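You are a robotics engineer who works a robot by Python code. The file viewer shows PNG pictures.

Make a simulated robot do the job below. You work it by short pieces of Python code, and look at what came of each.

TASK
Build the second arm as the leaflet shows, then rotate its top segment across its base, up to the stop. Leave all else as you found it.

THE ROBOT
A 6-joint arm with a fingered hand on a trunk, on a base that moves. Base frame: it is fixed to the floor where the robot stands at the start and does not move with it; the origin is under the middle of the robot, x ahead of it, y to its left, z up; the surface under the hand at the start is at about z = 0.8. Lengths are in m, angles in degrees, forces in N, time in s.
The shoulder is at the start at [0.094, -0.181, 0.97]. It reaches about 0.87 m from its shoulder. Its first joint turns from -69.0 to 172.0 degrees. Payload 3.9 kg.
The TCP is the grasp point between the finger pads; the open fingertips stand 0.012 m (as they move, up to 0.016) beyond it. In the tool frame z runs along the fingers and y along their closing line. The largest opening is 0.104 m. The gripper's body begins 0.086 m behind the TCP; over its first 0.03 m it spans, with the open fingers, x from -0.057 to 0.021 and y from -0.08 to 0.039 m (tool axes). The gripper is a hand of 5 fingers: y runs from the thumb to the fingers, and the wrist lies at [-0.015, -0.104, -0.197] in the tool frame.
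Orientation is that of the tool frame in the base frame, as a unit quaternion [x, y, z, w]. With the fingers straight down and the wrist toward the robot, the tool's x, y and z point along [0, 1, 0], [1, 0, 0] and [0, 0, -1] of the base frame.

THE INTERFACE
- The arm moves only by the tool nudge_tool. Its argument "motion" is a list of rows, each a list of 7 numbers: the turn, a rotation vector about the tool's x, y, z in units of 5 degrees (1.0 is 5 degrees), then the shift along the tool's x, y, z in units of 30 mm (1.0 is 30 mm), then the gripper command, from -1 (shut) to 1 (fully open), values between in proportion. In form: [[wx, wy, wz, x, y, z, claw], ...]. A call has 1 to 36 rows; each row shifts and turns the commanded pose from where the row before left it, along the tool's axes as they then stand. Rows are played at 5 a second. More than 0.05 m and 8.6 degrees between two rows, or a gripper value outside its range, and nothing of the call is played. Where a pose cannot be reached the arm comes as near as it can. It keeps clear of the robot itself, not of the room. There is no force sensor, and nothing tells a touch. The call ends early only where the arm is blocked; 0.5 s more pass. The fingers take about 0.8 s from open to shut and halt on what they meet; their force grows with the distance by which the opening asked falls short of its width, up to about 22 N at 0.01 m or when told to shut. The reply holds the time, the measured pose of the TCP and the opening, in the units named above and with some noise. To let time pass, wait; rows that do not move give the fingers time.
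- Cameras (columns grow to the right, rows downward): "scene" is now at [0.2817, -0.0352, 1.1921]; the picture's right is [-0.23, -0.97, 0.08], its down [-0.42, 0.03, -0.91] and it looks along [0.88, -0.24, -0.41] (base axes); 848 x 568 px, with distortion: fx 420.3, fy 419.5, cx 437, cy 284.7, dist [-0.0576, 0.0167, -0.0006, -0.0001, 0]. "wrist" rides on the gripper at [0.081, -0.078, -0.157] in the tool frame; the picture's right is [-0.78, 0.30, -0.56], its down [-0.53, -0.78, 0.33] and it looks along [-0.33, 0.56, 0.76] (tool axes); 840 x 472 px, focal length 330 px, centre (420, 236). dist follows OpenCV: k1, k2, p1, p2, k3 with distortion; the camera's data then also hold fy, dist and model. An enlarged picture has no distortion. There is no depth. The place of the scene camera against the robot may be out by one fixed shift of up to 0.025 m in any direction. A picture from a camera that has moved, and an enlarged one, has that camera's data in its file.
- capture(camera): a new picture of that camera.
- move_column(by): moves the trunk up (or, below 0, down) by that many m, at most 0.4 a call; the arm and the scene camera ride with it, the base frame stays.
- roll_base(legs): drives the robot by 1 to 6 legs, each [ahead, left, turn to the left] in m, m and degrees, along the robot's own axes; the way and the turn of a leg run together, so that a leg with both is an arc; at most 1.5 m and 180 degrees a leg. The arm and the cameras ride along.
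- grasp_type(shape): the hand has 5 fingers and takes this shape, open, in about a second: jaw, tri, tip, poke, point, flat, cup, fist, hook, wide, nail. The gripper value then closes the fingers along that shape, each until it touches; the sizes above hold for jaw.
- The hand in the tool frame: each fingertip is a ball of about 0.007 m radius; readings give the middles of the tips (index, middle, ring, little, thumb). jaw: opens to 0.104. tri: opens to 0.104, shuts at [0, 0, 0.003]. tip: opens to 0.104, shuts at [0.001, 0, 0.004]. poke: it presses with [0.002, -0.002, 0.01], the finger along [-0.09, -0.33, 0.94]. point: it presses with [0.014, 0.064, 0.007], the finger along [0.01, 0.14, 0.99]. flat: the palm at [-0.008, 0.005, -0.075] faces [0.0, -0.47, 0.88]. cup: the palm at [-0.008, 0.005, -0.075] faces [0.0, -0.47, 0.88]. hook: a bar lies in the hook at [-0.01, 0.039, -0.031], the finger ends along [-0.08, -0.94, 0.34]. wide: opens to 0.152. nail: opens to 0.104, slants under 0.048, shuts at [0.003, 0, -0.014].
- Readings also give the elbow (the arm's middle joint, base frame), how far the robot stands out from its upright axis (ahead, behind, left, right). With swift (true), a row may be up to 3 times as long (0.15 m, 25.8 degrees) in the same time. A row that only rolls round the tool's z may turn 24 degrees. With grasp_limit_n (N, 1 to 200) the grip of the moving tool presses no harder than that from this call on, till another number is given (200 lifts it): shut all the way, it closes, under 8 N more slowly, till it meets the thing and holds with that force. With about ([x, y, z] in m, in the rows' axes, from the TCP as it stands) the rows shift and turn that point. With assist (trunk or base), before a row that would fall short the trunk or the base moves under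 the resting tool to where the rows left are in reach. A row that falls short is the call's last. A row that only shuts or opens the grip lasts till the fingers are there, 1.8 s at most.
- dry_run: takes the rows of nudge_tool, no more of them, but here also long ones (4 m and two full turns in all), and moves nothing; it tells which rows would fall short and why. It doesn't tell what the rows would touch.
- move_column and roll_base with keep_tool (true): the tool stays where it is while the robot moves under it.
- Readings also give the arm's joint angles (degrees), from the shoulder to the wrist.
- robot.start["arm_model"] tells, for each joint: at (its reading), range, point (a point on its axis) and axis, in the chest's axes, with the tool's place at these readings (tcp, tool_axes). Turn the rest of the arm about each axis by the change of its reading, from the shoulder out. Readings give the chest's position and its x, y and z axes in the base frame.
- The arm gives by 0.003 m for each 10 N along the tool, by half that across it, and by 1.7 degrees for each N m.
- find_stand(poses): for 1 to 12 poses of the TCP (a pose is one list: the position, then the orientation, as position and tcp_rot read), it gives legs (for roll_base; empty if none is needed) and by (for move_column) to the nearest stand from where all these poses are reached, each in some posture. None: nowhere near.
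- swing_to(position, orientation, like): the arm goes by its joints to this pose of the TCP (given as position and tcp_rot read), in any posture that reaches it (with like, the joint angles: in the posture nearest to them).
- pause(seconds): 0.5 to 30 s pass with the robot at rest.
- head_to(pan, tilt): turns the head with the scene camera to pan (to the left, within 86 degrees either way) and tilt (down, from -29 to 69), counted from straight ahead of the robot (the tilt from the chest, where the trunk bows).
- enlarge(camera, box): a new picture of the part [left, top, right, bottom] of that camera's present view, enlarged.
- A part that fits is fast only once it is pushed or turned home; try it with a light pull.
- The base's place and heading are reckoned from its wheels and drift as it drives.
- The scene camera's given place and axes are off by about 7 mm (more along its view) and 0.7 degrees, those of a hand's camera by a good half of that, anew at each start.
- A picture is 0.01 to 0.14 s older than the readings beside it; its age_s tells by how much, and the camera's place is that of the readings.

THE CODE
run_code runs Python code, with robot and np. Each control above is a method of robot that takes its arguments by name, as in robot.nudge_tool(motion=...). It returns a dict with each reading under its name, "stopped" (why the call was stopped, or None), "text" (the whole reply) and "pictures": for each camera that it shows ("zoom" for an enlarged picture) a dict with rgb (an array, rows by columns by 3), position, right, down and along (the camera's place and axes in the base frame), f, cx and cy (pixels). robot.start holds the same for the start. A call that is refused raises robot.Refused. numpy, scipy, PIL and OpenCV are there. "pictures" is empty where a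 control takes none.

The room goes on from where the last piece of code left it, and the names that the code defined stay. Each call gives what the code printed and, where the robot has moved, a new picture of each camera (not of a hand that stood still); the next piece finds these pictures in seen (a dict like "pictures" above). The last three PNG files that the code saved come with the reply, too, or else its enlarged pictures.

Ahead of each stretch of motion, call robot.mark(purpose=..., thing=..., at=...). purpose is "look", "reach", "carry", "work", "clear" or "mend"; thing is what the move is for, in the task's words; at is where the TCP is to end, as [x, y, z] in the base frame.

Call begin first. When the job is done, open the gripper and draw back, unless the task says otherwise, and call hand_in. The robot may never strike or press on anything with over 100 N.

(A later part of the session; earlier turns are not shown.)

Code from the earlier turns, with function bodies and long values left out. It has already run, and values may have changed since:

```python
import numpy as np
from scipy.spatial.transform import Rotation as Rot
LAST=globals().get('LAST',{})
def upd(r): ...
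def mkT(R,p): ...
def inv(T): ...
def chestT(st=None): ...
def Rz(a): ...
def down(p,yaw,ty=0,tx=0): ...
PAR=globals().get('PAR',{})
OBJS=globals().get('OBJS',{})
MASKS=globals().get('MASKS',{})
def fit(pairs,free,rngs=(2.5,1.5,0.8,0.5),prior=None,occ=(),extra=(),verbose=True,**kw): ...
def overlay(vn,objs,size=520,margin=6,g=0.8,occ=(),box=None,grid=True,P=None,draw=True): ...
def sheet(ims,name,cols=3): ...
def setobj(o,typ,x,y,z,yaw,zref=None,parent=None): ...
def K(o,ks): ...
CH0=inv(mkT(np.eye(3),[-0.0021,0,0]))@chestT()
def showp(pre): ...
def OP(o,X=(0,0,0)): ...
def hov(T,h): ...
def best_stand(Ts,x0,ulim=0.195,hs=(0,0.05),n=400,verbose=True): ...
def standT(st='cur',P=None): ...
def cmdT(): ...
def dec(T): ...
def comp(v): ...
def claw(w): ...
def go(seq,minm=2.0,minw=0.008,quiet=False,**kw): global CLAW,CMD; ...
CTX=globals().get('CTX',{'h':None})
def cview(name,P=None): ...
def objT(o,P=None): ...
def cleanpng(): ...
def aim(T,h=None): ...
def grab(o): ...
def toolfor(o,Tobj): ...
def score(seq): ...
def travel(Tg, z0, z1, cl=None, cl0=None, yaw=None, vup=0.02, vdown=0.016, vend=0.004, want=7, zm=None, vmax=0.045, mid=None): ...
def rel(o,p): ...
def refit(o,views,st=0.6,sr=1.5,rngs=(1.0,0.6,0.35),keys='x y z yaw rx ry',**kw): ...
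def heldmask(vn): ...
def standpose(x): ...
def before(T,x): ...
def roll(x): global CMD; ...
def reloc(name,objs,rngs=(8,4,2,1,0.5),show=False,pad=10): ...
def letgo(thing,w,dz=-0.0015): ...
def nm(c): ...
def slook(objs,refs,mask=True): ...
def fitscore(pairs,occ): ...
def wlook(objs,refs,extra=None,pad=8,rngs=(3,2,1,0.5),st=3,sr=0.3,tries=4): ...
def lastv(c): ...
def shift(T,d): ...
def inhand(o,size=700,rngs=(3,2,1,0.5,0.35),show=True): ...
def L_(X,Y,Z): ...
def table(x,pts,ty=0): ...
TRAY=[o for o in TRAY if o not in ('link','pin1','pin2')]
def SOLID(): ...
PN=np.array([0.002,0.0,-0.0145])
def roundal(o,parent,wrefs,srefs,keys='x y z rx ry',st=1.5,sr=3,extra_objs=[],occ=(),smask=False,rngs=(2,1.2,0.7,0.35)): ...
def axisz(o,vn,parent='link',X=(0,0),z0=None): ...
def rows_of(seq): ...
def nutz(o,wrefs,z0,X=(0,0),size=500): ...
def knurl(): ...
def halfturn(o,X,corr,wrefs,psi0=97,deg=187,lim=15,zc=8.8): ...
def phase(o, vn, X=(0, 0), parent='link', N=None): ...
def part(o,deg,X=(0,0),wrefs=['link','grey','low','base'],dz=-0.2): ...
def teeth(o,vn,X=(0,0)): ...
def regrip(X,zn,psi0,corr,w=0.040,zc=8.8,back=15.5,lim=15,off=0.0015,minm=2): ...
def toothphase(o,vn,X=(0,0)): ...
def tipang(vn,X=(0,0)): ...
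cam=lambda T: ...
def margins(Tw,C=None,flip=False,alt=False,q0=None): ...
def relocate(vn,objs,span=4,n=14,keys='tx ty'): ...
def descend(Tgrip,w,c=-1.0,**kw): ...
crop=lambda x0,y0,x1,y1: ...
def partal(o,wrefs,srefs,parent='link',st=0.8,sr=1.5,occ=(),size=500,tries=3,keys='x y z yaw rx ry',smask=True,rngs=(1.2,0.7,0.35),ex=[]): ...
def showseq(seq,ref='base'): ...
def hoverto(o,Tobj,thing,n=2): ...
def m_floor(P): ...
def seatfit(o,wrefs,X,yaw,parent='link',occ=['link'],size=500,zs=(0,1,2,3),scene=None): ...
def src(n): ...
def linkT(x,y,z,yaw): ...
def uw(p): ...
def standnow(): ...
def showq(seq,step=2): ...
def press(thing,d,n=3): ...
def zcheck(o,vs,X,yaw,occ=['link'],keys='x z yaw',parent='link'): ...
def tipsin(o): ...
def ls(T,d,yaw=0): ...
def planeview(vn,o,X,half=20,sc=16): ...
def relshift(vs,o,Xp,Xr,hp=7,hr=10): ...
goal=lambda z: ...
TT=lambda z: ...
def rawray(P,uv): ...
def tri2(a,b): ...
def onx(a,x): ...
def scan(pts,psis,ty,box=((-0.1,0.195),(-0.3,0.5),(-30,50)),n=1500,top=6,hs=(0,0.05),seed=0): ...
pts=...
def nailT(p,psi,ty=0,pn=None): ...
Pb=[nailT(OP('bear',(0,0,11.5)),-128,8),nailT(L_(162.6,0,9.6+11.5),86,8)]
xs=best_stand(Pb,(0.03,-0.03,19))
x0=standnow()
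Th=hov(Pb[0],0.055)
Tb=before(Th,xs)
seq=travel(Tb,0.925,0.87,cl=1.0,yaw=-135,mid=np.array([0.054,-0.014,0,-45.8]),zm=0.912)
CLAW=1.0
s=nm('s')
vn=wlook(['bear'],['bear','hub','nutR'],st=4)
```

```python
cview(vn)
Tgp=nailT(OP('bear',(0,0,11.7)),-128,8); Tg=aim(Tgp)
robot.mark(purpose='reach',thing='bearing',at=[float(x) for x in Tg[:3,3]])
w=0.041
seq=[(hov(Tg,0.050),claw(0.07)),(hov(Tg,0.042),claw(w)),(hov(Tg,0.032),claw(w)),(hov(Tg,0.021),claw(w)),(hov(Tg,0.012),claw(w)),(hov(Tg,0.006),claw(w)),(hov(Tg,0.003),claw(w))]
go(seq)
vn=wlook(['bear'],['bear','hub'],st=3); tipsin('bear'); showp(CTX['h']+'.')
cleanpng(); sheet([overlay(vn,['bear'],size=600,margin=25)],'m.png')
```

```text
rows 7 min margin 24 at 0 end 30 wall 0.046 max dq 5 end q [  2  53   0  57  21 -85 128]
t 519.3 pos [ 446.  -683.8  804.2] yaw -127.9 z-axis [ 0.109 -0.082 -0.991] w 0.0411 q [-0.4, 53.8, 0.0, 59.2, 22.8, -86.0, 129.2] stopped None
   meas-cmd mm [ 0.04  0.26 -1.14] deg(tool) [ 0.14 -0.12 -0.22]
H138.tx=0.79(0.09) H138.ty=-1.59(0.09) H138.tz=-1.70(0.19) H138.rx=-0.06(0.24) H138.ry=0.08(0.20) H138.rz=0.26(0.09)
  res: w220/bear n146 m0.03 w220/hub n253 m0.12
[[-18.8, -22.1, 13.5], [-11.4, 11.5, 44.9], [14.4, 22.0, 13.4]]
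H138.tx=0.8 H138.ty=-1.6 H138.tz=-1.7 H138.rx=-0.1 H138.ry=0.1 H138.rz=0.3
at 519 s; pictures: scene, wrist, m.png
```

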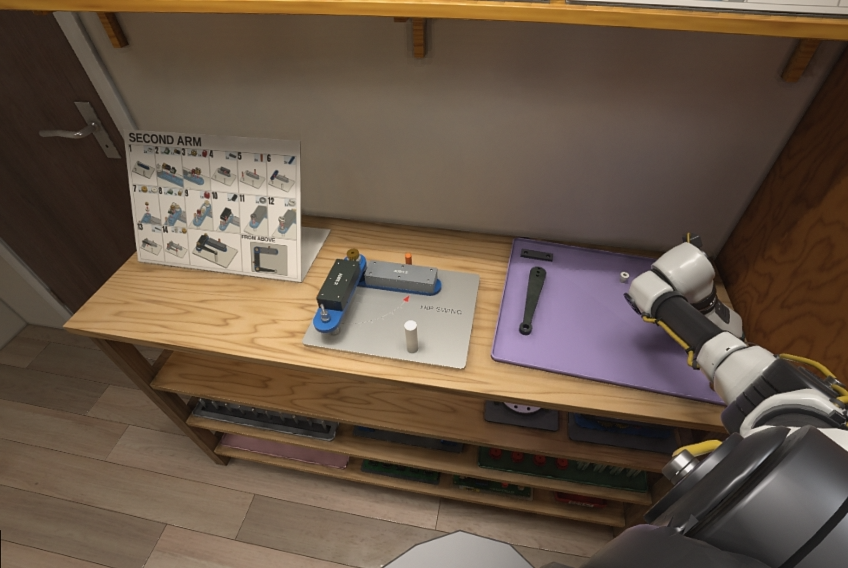

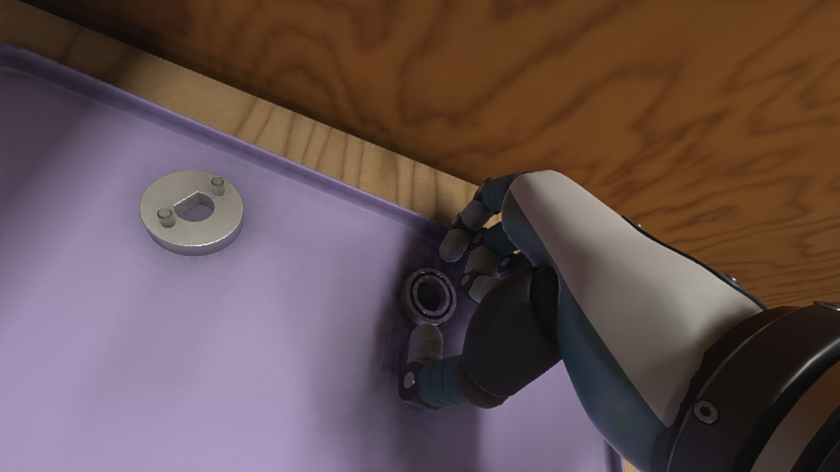

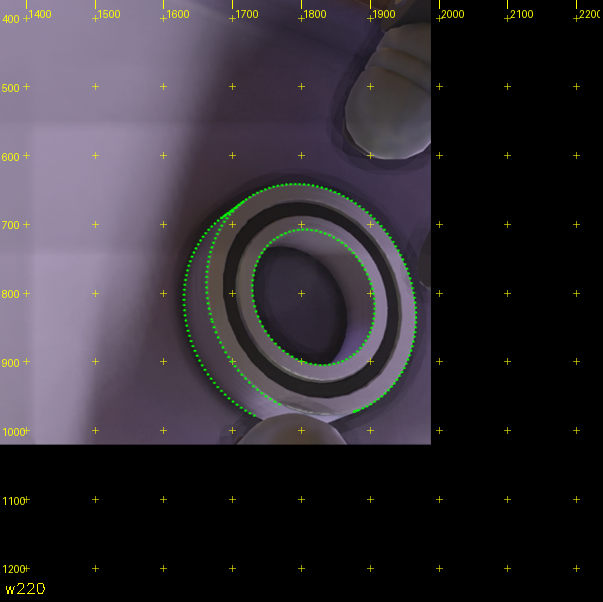

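```python
Tgp=nailT(OP('bear',(0,0,12.1)),-128,8); Tg=aim(shift(Tgp,(0,0,0)) if False else Tgp)
print((Tg[:3,3]-cmdT()[:3,3])*1e3)
robot.mark(purpose='reach',thing='bearing',at=[float(x) for x in Tg[:3,3]])
go([(hov(Tg,0.0015),claw(w)),(Tg,claw(w)),(Tg,-1.0)],grasp_limit_n=5)
print(np.round(np.array(LAST['fingertips'])*1e3,1).tolist())
vn=wlook(['bear'],['hub'],st=1); heldmask(vn); refit('bear',[vn],st=2,sr=3,rngs=(2,1,0.5)); tipsin('bear')
cleanpng(); sheet([overlay(vn,['bear'],size=600,margin=25)],'m.png')
```

```text
[ 1.4348  1.0316 -2.1677]
rows 3 min margin 30 at 0 end 30 wall 0.048 max dq 4 end q [  4  52   0  54  19 -85 127]
t 521.3 pos [ 446.9 -682.8  803.1] yaw -128.2 z-axis [ 0.108 -0.084 -0.991] w 0.0248 q [0.5, 53.3, 0.0, 58.5, 22.0, -86.0, 128.9] stopped None
   meas-cmd mm [-0.5   0.13 -0.07] deg(tool) [-0.01 -0.16 -0.11]
[[2.8, 19.3, -13.0], [-9.2, -3.8, -52.9], [-23.6, -6.8, -59.9], [-35.0, -8.3, -65.8], [2.4, -21.9, -14.0]]
H139.tx=0.98(0.26) H139.ty=-0.53(0.45) H139.tz=0.22(0.60) H139.rx=-0.02(0.26) H139.ry=0.02(0.24) H139.rz=0.11(0.23)
  res: w221/hub n257 m0.11
bear.x=449.64(0.49) bear.y=-682.61(0.19) bear.z=0.78(0.72) bear.yaw=-0.00(3.00) bear.rx=0.08(1.09) bear.ry=-0.36(0.78)
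  res: w221/bear n128 m0.04
[[-12.3, -16.7, 11.9], [-11.6, 12.3, 49.8], [12.7, 16.1, 12.7]]
at 521 s; pictures: scene, wrist, m.png
```

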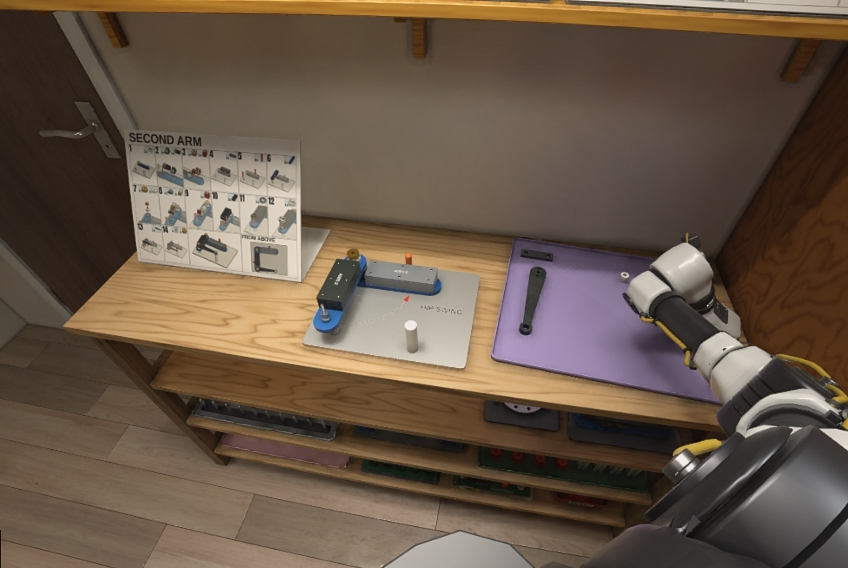

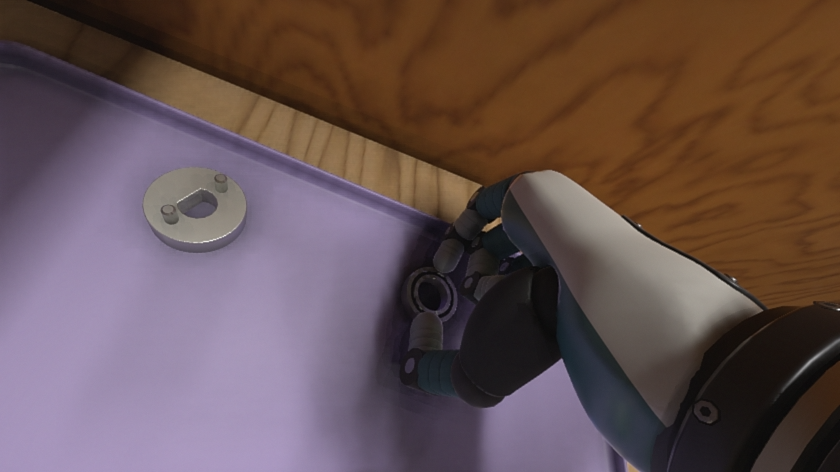

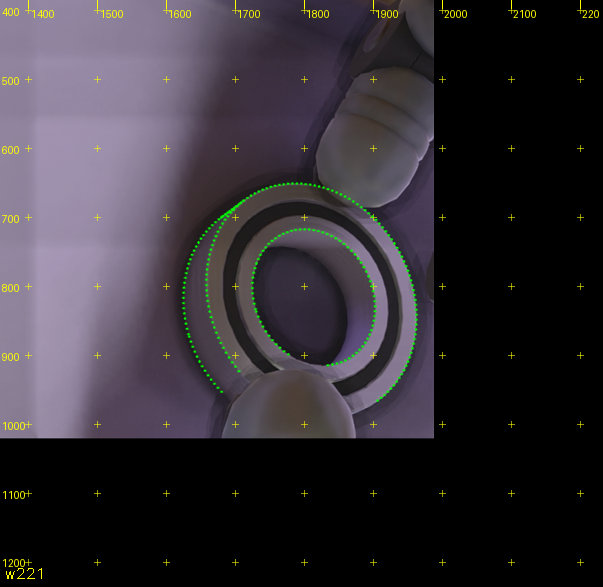

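```python
print(PAR.get('wa.d'),PAR.get('wa.h'))
grab('bear'); TRAY.remove('bear')
T0=cmdT(); robot.mark(purpose='carry',thing='bearing',at=[float(x) for x in L_(162.6,0,10)])
go([(hov(T0,z),CLAW) for z in (0.005,0.013,0.021,0.028)])
print(np.round(np.array(LAST['fingertips'])*1e3,1).tolist())
inhand('bear'); showp('bear.')
```

```text
27.805869342869606 7.569277104631104
bear.x=-1.5 bear.y=0.6 bear.z=1.3 bear.yaw=128.1 bear.rx=-7.8 bear.ry=0.2
rows 4 min margin 26 at 3 end 26 wall 0.048 max dq 3 end q [ -1  56   0  62  25 -89 129]
t 522.5 pos [ 445.9 -681.4  830.1] yaw -128.2 z-axis [ 0.11  -0.086 -0.99 ] w 0.0249 q [-5.0, 58.5, 0.0, 65.9, 28.6, -89.2, 132.2] stopped None
   meas-cmd mm [-1.5   1.62 -1.07] deg(tool) [-0.08 -0.01 -0.12]
[[2.8, 19.3, -13.0], [-9.0, -2.7, -56.9], [-25.0, -6.2, -62.8], [-36.9, -5.9, -68.6], [2.4, -21.9, -14.0]]
bear.x=-1.48(0.45) bear.y=0.79(0.41) bear.z=1.59(0.71) bear.yaw=128.13(2.00) bear.rx=-8.92(0.91) bear.ry=-0.47(1.05)
  res: w222/bear n129 m0.06
[[-12.7, -16.6, 11.4], [-13.9, 11.9, 53.1], [12.3, 16.2, 12.7]]
bear.x=-1.5 bear.y=0.8 bear.z=1.6 bear.yaw=128.1 bear.rx=-8.9 bear.ry=-0.5
at 523 s; pictures: scene, wrist, m.png
```

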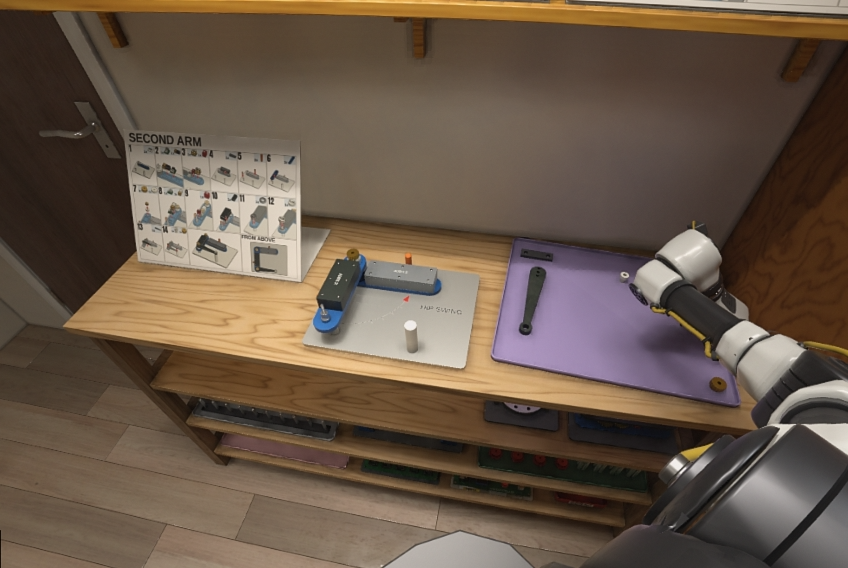

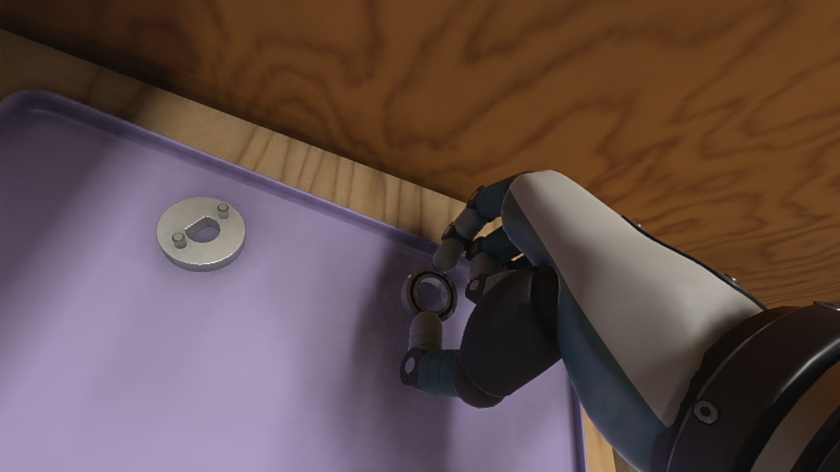

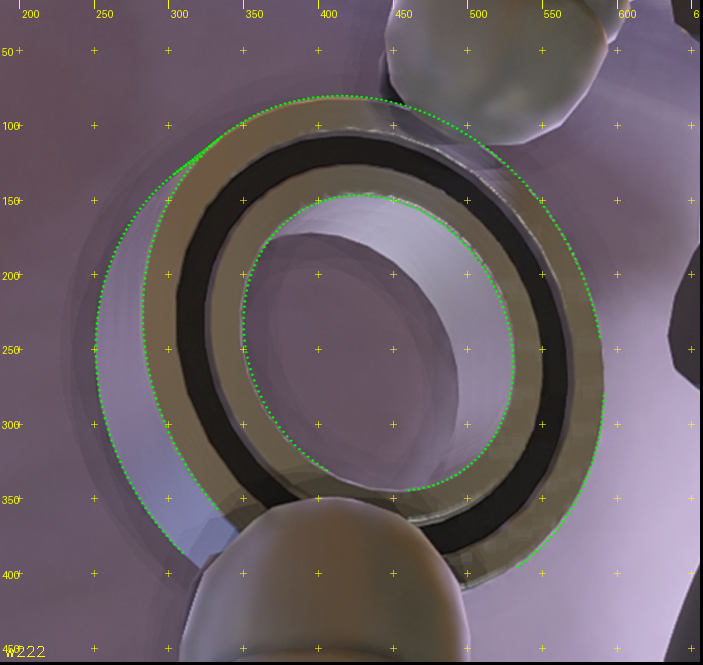

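```python
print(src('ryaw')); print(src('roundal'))
def roundgoal(o,psi,p):
    T=mkT(Rz(0),np.zeros(3)); d=dec(toolfor(o,T))[3]
    return mkT(Rz(psi-d),np.array(p))
goal=lambda z:roundgoal('bear',86,L_(162.6,0,z))
Tg=toolfor('bear',goal(57)); print(dec(Tg).round(3))
seq=travel(Tg,0.85,0.92,yaw=86,zm=0.90,want=13,vmax=0.04)
showseq(seq); print(score(seq)); print(len(seq),robot.dry_run(motion=rows_of(seq[:36]))['text'][:150])
```

```text
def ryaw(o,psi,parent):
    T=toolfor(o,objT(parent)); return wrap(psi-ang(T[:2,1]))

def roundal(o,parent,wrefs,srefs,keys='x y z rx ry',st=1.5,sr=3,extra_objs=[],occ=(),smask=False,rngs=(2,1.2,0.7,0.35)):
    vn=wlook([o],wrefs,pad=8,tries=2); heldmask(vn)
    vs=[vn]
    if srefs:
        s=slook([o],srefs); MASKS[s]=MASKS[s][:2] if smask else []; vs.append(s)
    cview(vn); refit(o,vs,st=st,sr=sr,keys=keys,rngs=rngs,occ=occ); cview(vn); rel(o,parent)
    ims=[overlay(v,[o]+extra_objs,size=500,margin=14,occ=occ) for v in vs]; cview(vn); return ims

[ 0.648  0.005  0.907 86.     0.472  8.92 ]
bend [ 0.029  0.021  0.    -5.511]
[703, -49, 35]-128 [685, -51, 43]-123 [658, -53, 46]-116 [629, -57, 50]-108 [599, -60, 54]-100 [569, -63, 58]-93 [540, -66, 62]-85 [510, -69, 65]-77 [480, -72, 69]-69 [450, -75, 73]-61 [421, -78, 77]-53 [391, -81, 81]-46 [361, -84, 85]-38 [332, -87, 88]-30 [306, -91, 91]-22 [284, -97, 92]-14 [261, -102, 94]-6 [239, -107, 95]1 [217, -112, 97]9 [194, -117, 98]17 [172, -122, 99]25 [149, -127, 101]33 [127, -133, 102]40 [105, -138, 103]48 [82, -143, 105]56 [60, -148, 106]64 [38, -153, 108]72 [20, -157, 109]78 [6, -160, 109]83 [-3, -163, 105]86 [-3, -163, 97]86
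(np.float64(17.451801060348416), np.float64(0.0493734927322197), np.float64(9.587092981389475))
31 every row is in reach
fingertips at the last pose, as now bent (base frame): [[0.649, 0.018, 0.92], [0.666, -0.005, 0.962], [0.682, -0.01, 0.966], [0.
at 523 s; pictures: scene, wrist
```

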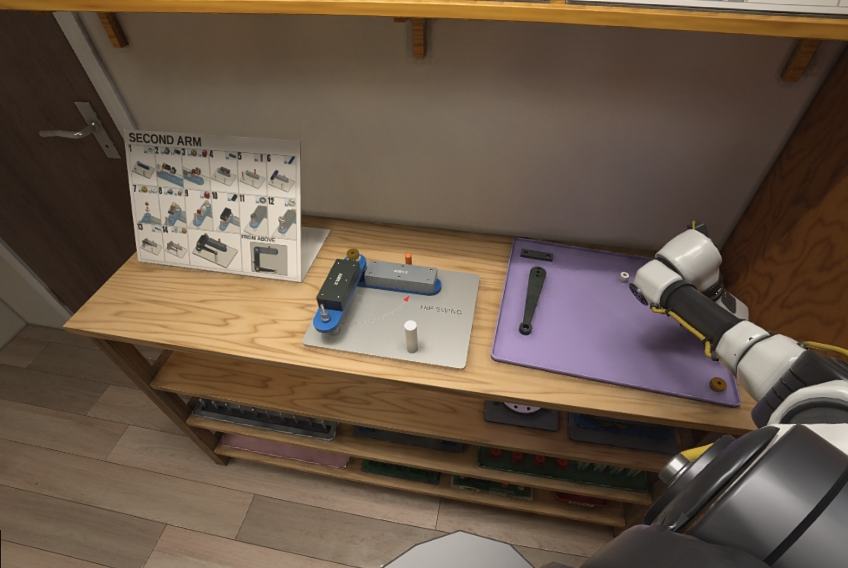

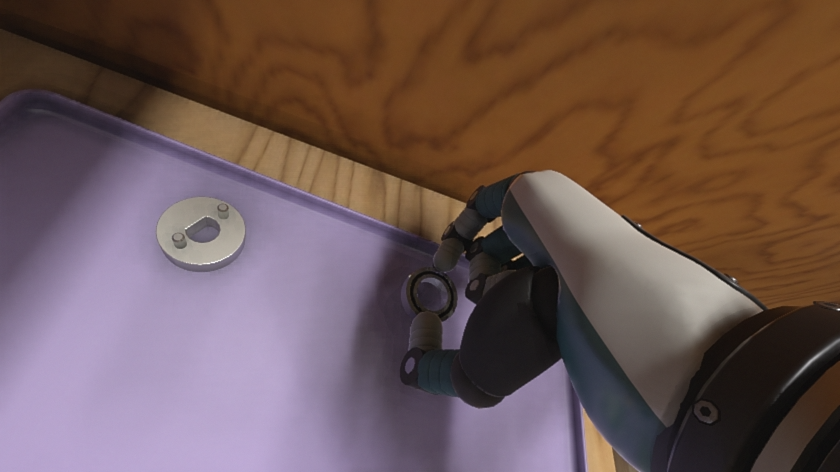

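```python
go(seq)
R5=['link','black','base']
ims=roundal('bear','link',R5,['link','black','base','grey'],occ=['link'])
showp(CTX['h']+'.'); showp('bear.')
cleanpng(); sheet(ims+[overlay(lastv('w'),['link','black'],size=600,occ=['black'])],'m.png'); cview(lastv('w'))
```

```text
rows 31 min margin 17 at 5 end 21 wall 0.049 max dq 10 end q [ 58   2   0  42  38 -93 -64]
t 529.6 pos [650.    5.5 907.8] yaw 86.0 z-axis [-0.161  0.005 -0.987] w 0.0237 q [55.4, 2.4, 0.0, 47.3, 38.6, -94.9, -62.0] stopped None
   meas-cmd mm [1.65 0.03 0.66] deg(tool) [-0.12  0.37 -0.03]
H141.tx=2.56(0.07) H141.ty=-2.58(0.12) H141.tz=0.24(0.21) H141.rx=0.25(0.11) H141.ry=0.12(0.10) H141.rz=-0.03(0.06)
  res: w223/link n359 m0.08 w223/black n245 m0.03 w223/base n15 m0.21
s224.tx=0.47(0.28) s224.ty=0.25(0.35) s224.tz=-0.29(0.32) s224.rx=-0.02(0.02) s224.ry=0.00(0.02) s224.rz=0.01(0.02)
  res: s224/link n649 m0.14 s224/black n408 m0.18 s224/base n170 m0.17 s224/grey n210 m0.19
bear.x=-0.94(0.12) bear.y=-1.02(0.15) bear.z=0.31(0.17) bear.rx=-16.22(0.57) bear.ry=1.88(0.72)
  res: w223/bear n126 m0.10 s224/bear n161 m0.10
bear in link: xyz [157.89   0.12  55.69] yaw 60.43 lean x 7.41 y 0.73 deg
H141.tx=2.6 H141.ty=-2.6 H141.tz=0.2 H141.rx=0.2 H141.ry=0.1 H141.rz=-0.0
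bear.x=-0.9 bear.y=-1.0 bear.z=0.3 bear.yaw=128.1 bear.rx=-16.2 bear.ry=1.9
at 530 s; pictures: scene, wrist, m.png
```

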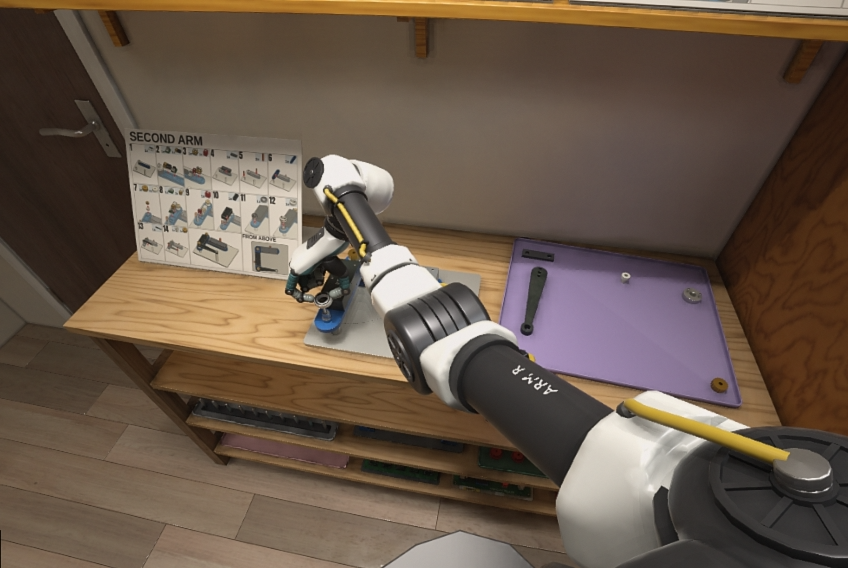

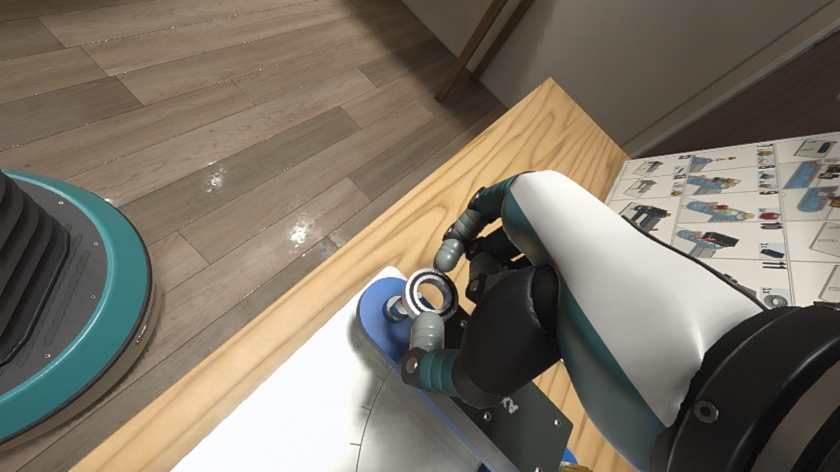

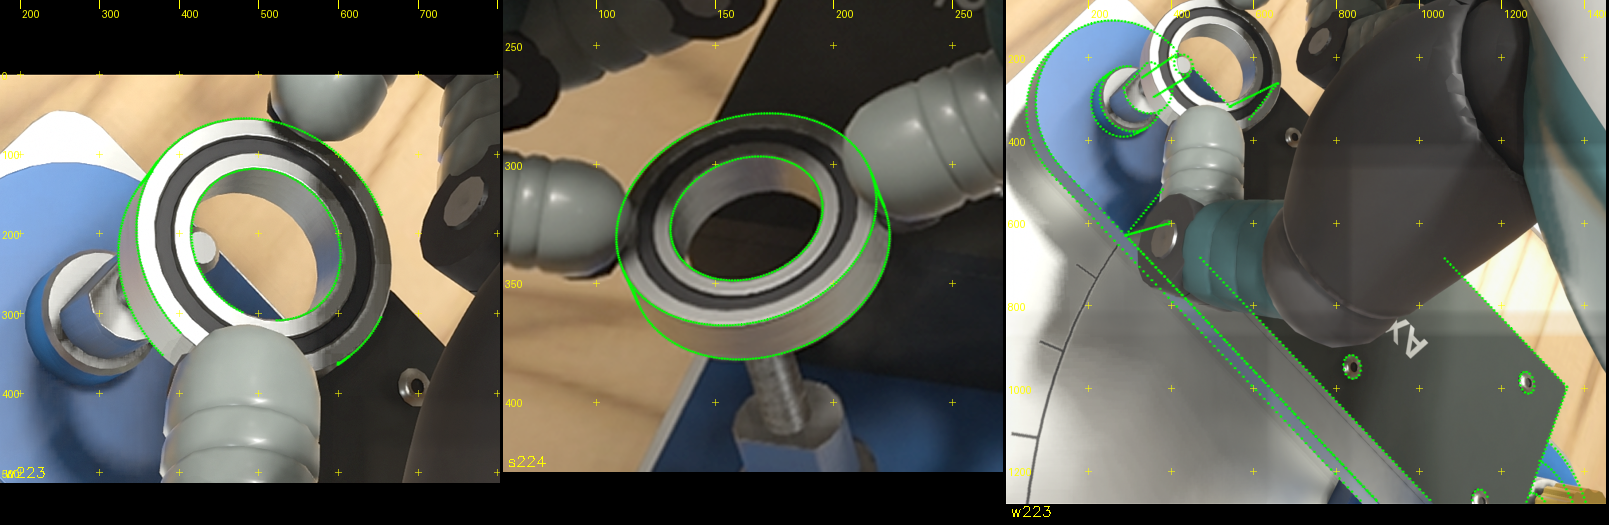

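```python
def leaned(T,deg):
    # object pose T, tipped by deg about the pinch line (keeps part of its present tip)
    ax=cmdT()[:3,1]; T=T.copy(); T[:3,:3]=Rot.from_rotvec(ax*np.radians(deg)).as_matrix()@T[:3,:3]; return T
g0=lambda z:roundgoal('bear',86,L_(162.6,0,z))
for d in (-2,2): print(d,dec(toolfor('bear',leaned(g0(20),d))).round(3))
d=2 if dec(toolfor('bear',leaned(g0(20),2)))[5]<dec(toolfor('bear',leaned(g0(20),-2)))[5] else -2
goal=lambda z:leaned(g0(z),d)
G={z:aim(toolfor('bear',goal(z))) for z in (54,48,39,30,23.5,20.5)}
a_=dec(cmdT()); g_=dec(G[54]); m_=g_.copy(); m_[4:]=(a_[4:]+g_[4:])/2
seq=[(comp(m_),CLAW)]+[(G[z],CLAW) for z in (48,39,30,23.5,20.5)]
robot.mark(purpose='carry',thing='bearing',at=[float(x) for x in seq[-1][0][:3,3]])
go(seq)
ims=roundal('bear','link',R5,['link','black','base','grey'],occ=['link'])
showp(CTX['h']+'.'); showp('bear.')
cleanpng(); sheet(ims,'m.png')
```

```text
-2 [ 0.647  0.005  0.872 86.081 -1.857 14.223]
2 [ 0.647  0.005  0.872 85.919 -1.857 18.225]
rows 6 min margin -12 at 5 end -12 wall 0.230 max dq 11 end q [ 64   3   0  22  42 -86 -71]
Traceback (most recent call last):
  File "code270", line 12, in <module>
    go(seq)
    ~~^^^^^
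AssertionError: path refused by my own check
at 530 s; pictures: none, as the robot has not moved
```

```python
C=standT()@chestT()
for psi in (70,74,78,82,86):
    row=[]
    for d in (-8,-6,-4,-2,0):
        T=[aim(toolfor('bear',(lambda G:mkT(Rot.from_rotvec(Rz(psi)@[1,0,0]*np.radians(d)).as_matrix()@G[:3,:3],G[:3,3]))(roundgoal('bear',psi,L_(162.6,0,z))))) for z in (20,9)]
        q,m,wall,E,W=margins(np.array(T),C); row.append('ty%.0f:%3d/%3d(q4 %2d)'%(dec(T[0])[5],m[0],m[1],q[1,3]))
    print(psi,' '.join(row))
```

```text
70 ty8: 20/ 20(q4 58) ty10: 21/ 21(q4 55) ty12: 21/ 21(q4 52) ty14: 22/ 22(q4 49) ty16: 22/ 22(q4 45)
74 ty8: 21/ 21(q4 54) ty10: 21/ 21(q4 51) ty12: 21/ 21(q4 47) ty14: 22/ 22(q4 43) ty16: 22/ 18(q4 37)
78 ty8: 21/ 21(q4 50) ty10: 21/ 21(q4 46) ty12: 21/ 21(q4 41) ty14: 21/ 14(q4 35) ty16:  9/ -3(q4 24)
82 ty8: 21/ 21(q4 45) ty10: 21/ 21(q4 40) ty12: 18/ 11(q4 33) ty14:  4/-12(q4 18) ty16: -3/ -6(q4  9)
86 ty8: 21/ 21(q4 38) ty10: 16/  8(q4 31) ty12:  0/ -8(q4 22) ty14:-10/ -7(q4  7) ty16:-10/-16(q4  2)
at 530 s; pictures: none, as the robot has not moved
```

```python
def handgoal(o,p,psi,ty,tx=None):
    # tool pose with given turn and lean that puts the held part's origin at p
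    T=comp(np.r_[0,0,0,psi,dec(toolfor(o,roundgoal(o,psi,p)))[4] if tx is None else tx,ty])
    Tn=objT('HAND') if False else None
    X=inv(toolfor(o,np.eye(4)))[:3,3]
    T[:3,3]=np.array(p)-T[:3,:3]@X; return T
G=lambda z,psi=80,ty=11.5:aim(handgoal('bear',L_(162.6,0,z),psi,ty))
seq=[(G(54,83.5,10),CLAW),(G(48,81,11),CLAW)]+[(G(z),CLAW) for z in (39,30,23.5,20.5)]
showseq(seq,'link'); print([dec(T)[3:].round(1).tolist() for T,c in seq])
robot.mark(purpose='carry',thing='bearing',at=[float(x) for x in seq[-1][0][:3,3]])
go(seq)
ims=roundal('bear','link',R5,['link','black','base','grey'],occ=['link'])
showp(CTX['h']+'.'); showp('bear.')
cleanpng(); sheet(ims,'m.png')
```

```text
[167, -2, 54]84 [167, -2, 48]81 [167, -2, 39]80 [167, -2, 30]80 [167, -2, 23]80 [167, -2, 20]80
[[83.5, -1.6, 9.9], [81.0, -1.6, 10.8], [80.0, -1.6, 11.3], [80.0, -1.6, 11.3], [80.0, -1.6, 11.3], [80.0, -1.6, 11.3]]
rows 6 min margin 21 at 0 end 22 wall 0.247 max dq 3 end q [ 53   3   0  44  41 -88 -60]
t 531.2 pos [643.5   7.4 872.2] yaw 80.4 z-axis [-0.19   0.065 -0.98 ] w 0.0237 q [52.2, 3.2, 0.0, 45.9, 41.5, -88.8, -59.7] stopped None
   meas-cmd mm [-0.78 -0.37  0.17] deg(tool) [-0.2   0.13 -0.37]
H142.tx=1.55(0.09) H142.ty=-2.47(0.10) H142.tz=-1.03(0.23) H142.rx=0.35(0.10) H142.ry=-0.01(0.11) H142.rz=0.18(0.07)
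  res: w225/link n331 m0.09 w225/black n97 m0.04 w225/base n21 m0.06
s226.tx=0.23(0.28) s226.ty=0.15(0.35) s226.tz=-0.10(0.32) s226.rx=0.00(0.02) s226.ry=-0.01(0.02) s226.rz=0.01(0.02)
  res: s226/link n603 m0.13 s226/black n288 m0.29 s226/base n172 m0.14 s226/grey n311 m0.21
bear.x=-0.90(0.12) bear.y=-1.17(0.16) bear.z=0.39(0.18) bear.rx=-16.89(0.64) bear.ry=1.64(0.73)
  res: w225/bear n115 m0.09 s226/bear n145 m0.06
bear in link: xyz [163.41   0.26  19.27] yaw 54.47 lean x 5.17 y 1.87 deg
H142.tx=1.5 H142.ty=-2.5 H142.tz=-1.0 H142.rx=0.4 H142.ry=-0.0 H142.rz=0.2
bear.x=-0.9 bear.y=-1.2 bear.z=0.4 bear.yaw=128.1 bear.rx=-16.9 bear.ry=1.6
at 531 s; pictures: scene, wrist, m.png
```

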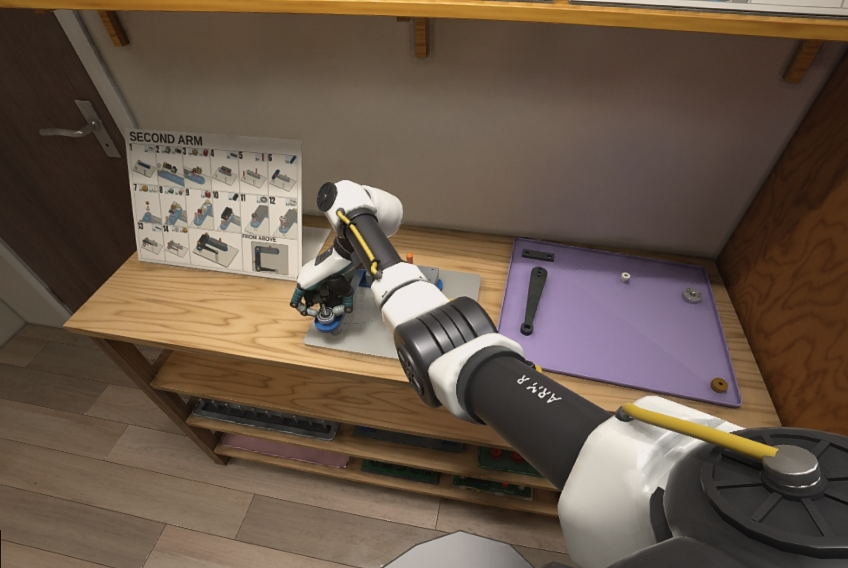

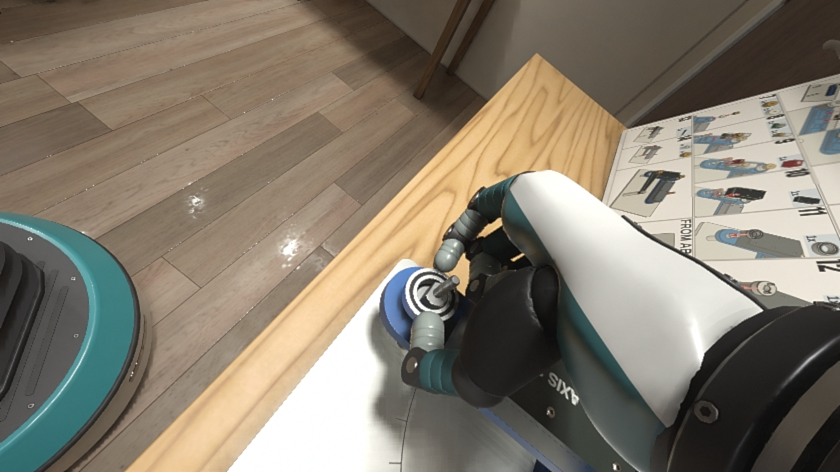

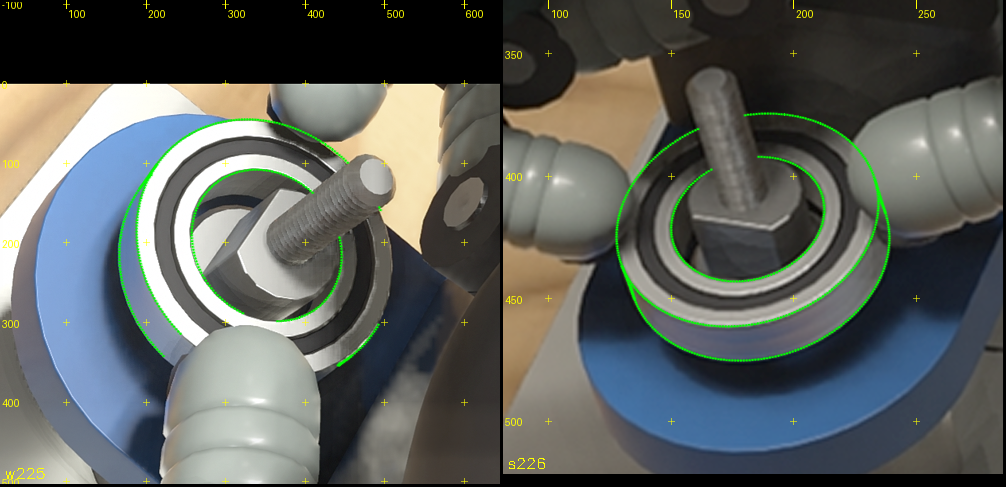

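```python
G=lambda z,psi=80,ty=12:aim(handgoal('bear',L_(162.55,0,z),psi,ty))
seq=[(G(z),CLAW) for z in (18.8,17.8,16.4,14.8,13.0,11.5)]
robot.mark(purpose='work',thing='bearing',at=[float(x) for x in seq[-1][0][:3,3]])
go(seq)
ims=roundal('bear','link',R5,['link','black','base','grey'],occ=['link'])
showp(CTX['h']+'.'); showp('bear.')
cleanpng(); sheet(ims,'m.png')
```

```text
rows 6 min margin 21 at 5 end 21 wall 0.245 max dq 4 end q [ 55   3   0  39  41 -86 -62]
t 532.5 pos [645.1   8.9 866.8] yaw 79.8 z-axis [-0.19   0.062 -0.98 ] w 0.0239 q [53.0, 3.1, 0.0, 43.4, 41.1, -87.3, -60.3] stopped None
   meas-cmd mm [-0.07  1.28  2.53] deg(tool) [-0.35 -0.5  -0.06]
H143.tx=2.15(0.11) H143.ty=-1.64(0.11) H143.tz=1.37(0.27) H143.rx=0.37(0.12) H143.ry=-0.15(0.11) H143.rz=-0.00(0.07)
  res: w227/link n333 m0.11 w227/black n79 m0.04 w227/base n20 m0.10
s228.tx=0.41(0.28) s228.ty=0.16(0.35) s228.tz=-0.24(0.32) s228.rx=-0.01(0.02) s228.ry=-0.01(0.02) s228.rz=0.01(0.02)
  res: s228/link n637 m0.16 s228/black n308 m0.27 s228/base n173 m0.13 s228/grey n315 m0.24
bear.x=-1.38(0.13) bear.y=-0.57(0.17) bear.z=1.25(0.19) bear.rx=-15.63(0.64) bear.ry=0.99(0.77)
  res: w227/bear n103 m0.12 s228/bear n133 m0.06
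bear in link: xyz [162.62  -0.4   14.85] yaw 53.99 lean x 3.44 y 1.67 deg
H143.tx=2.2 H143.ty=-1.6 H143.tz=1.4 H143.rx=0.4 H143.ry=-0.1 H143.rz=-0.0
bear.x=-1.4 bear.y=-0.6 bear.z=1.3 bear.yaw=128.1 bear.rx=-15.6 bear.ry=1.0
at 533 s; pictures: scene, wrist, m.png
```

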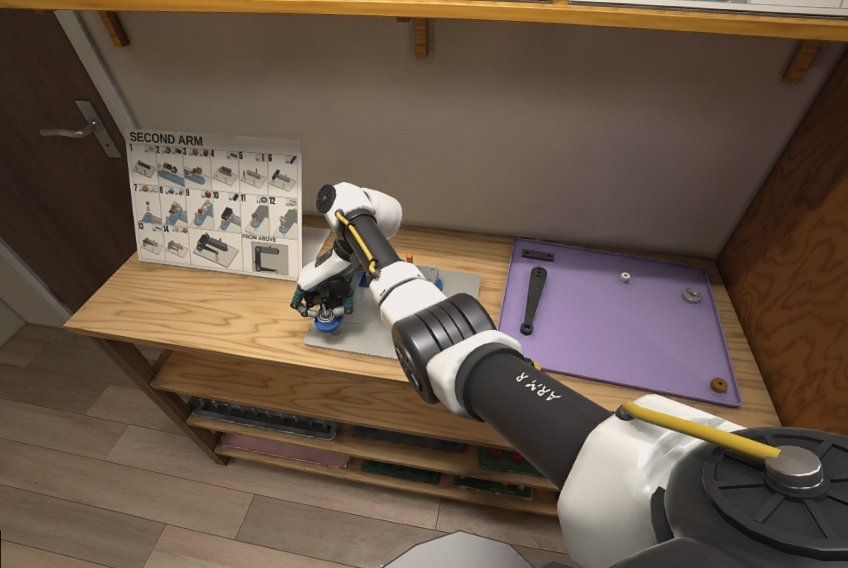

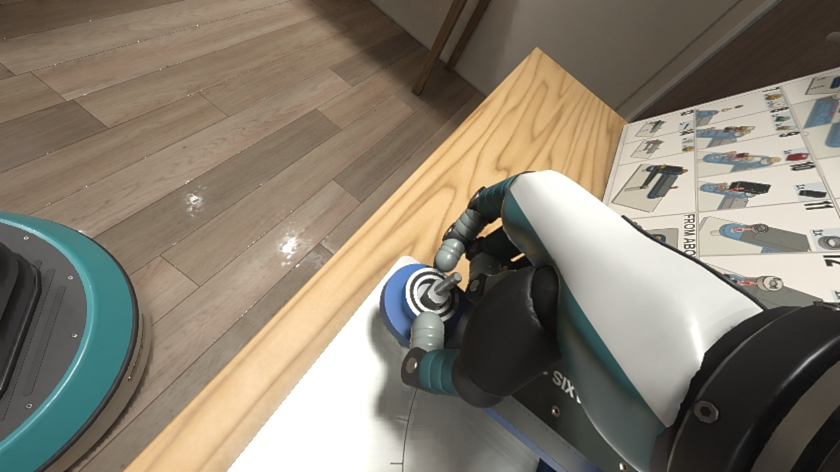

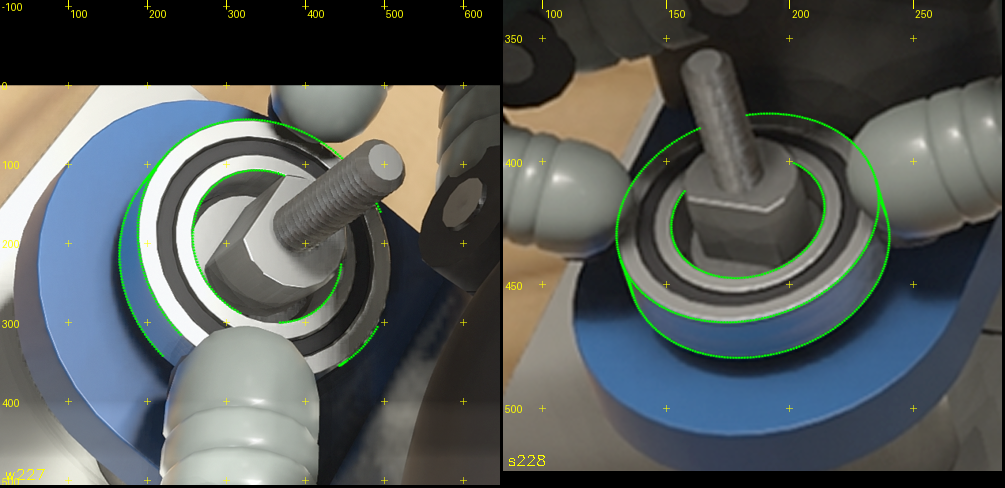

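```python
T0=cmdT()
seq=[(ls(T0,(0,0.4,1.6)),CLAW),(ls(T0,(-0.1,0.9,2.6)),CLAW),(ls(T0,(-0.1,0.9,1.6)),CLAW),(ls(T0,(-0.1,0.9,0.2)),CLAW),(ls(T0,(-0.1,0.9,-0.8)),CLAW)]
robot.mark(purpose='work',thing='bearing',at=[float(x) for x in seq[-1][0][:3,3]])
go(seq)
ims=roundal('bear','link',R5,['link','black','base','grey'],occ=['link'])
showp(CTX['h']+'.'); showp('bear.')
cleanpng(); sheet(ims,'m.png')
```

```text
rows 5 min margin 21 at 4 end 21 wall 0.245 max dq 4 end q [ 55   3   0  39  41 -86 -62]
t 534.2 pos [645.1   8.7 866.8] yaw 79.9 z-axis [-0.193  0.06  -0.979] w 0.0239 q [53.3, 3.1, 0.0, 42.8, 41.0, -87.3, -60.6] stopped None
   meas-cmd mm [0.23 1.93 3.33] deg(tool) [-0.21 -0.4  -0.16]
H144.tx=2.40(0.10) H144.ty=-1.18(0.10) H144.tz=2.83(0.25) H144.rx=0.23(0.11) H144.ry=-0.24(0.11) H144.rz=0.08(0.07)
  res: w229/link n324 m0.10 w229/black n90 m0.05 w229/base n21 m0.12
s230.tx=0.21(0.29) s230.ty=0.27(0.35) s230.tz=-0.04(0.33) s230.rx=-0.01(0.02) s230.ry=-0.00(0.02) s230.rz=0.02(0.02)
  res: s230/link n624 m0.15 s230/black n312 m0.27 s230/base n172 m0.14 s230/grey n309 m0.22
bear.x=-1.07(0.13) bear.y=-0.87(0.16) bear.z=0.51(0.19) bear.rx=-15.21(0.63) bear.ry=0.74(0.73)
  res: w229/bear n103 m0.10 s230/bear n136 m0.05
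bear in link: xyz [162.46  -0.39  14.75] yaw 54.05 lean x 3.11 y 1.71 deg
H144.tx=2.4 H144.ty=-1.2 H144.tz=2.8 H144.rx=0.2 H144.ry=-0.2 H144.rz=0.1
bear.x=-1.1 bear.y=-0.9 bear.z=0.5 bear.yaw=128.1 bear.rx=-15.2 bear.ry=0.7
at 534 s; pictures: scene, wrist, m.png
```

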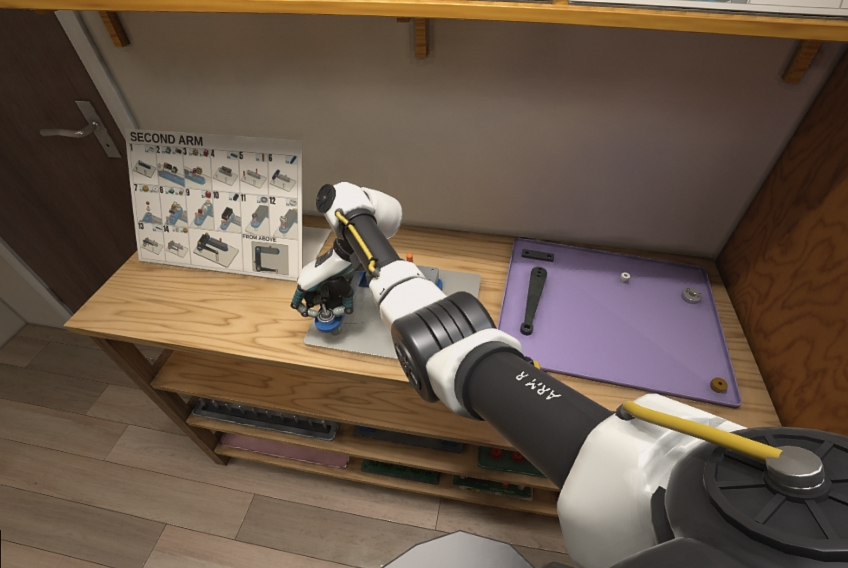

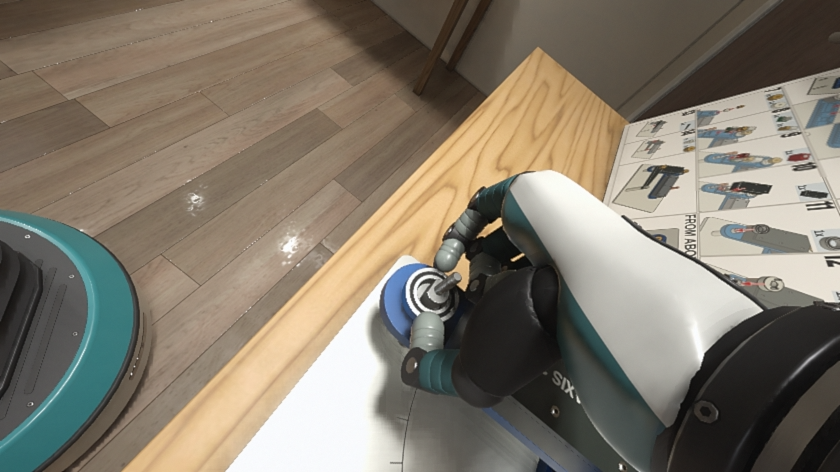

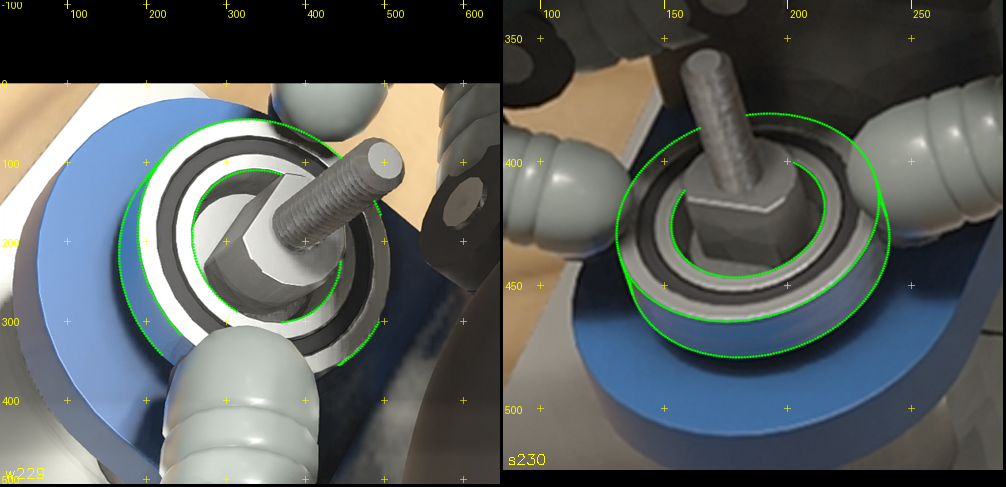

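```python
T0=cmdT()
T1=ls(T0,(0,-0.3,3.6))
robot.mark(purpose='clear',thing='bearing',at=[float(x) for x in T1[:3,3]])
go([(ls(T0,(0,-0.2,2.2)),CLAW),(T1,CLAW),(T1,claw(0.034))])
print(np.round(np.array(LAST['fingertips'])*1e3,1).tolist())
def seatround(o,X,zs,wrefs,srefs,occ=['link'],keys='x y z rx ry',size=500,yaw=0):
    vn=wlook([o],wrefs,pad=8,tries=2); heldmask(vn); vs=[vn]
    if srefs: s=slook([o],srefs); MASKS[s]=[]; vs.append(s)
    best=None
    for z in zs:
        setobj(o,OBJS[o],X[0],X[1],z,yaw,parent='link'); cview(vn)
        refit(o,vs,st=1,sr=3,keys=keys,rngs=(1,0.6,0.35),occ=occ,verbose=False); s_=fitscore([(v,o) for v in vs],occ)
        if best is None or s_>best[0]: best=(s_,{k:PAR[k] for k in K(o,'x y z yaw rx ry')})
    PAR.update(best[1]); rel(o,'link'); ims=[overlay(v,[o],size=size,occ=occ,margin=12) for v in vs]; cview(vn); return ims
ims=seatround('bear',(162.6,0),(9.6,11,13,14.7),R5,['link','black','base','grey'])
showp(CTX['h']+'.')
cleanpng(); sheet(ims,'m.png')
```

```text
rows 3 min margin 22 at 2 end 22 wall 0.245 max dq 3 end q [ 55   3   0  40  41 -87 -61]
t 535.5 pos [645.3   8.  867.5] yaw 79.7 z-axis [-0.199  0.057 -0.978] w 0.0338 q [53.2, 3.0, 0.0, 43.3, 40.9, -87.8, -60.0] stopped None
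   meas-cmd mm [0.31 0.97 0.43] deg(tool) [ 0.02 -0.07  0.11]
[[2.3, 23.8, -12.6], [-9.0, -2.7, -56.9], [-24.7, -4.8, -63.9], [-36.9, -5.9, -68.6], [0.8, -26.2, -13.5]]
H145.tx=1.93(0.10) H145.ty=-1.43(0.09) H145.tz=-0.02(0.22) H145.rx=0.20(0.13) H145.ry=-0.08(0.11) H145.rz=-0.19(0.07)
  res: w231/link n366 m0.08 w231/black n96 m0.01 w231/base n12 m0.19
s232.tx=-0.31(0.29) s232.ty=0.66(0.36) s232.tz=0.72(0.33) s232.rx=-0.02(0.02) s232.ry=0.02(0.02) s232.rz=0.08(0.02)
  res: s232/link n616 m0.18 s232/black n297 m0.31 s232/base n162 m0.26 s232/grey n295 m0.26
bear in link: xyz [162.57  -0.03  11.18] yaw -0.00 lean x 0.02 y 0.24 deg
H145.tx=1.9 H145.ty=-1.4 H145.tz=-0.0 H145.rx=0.2 H145.ry=-0.1 H145.rz=-0.2
at 536 s; pictures: scene, wrist, m.png
```

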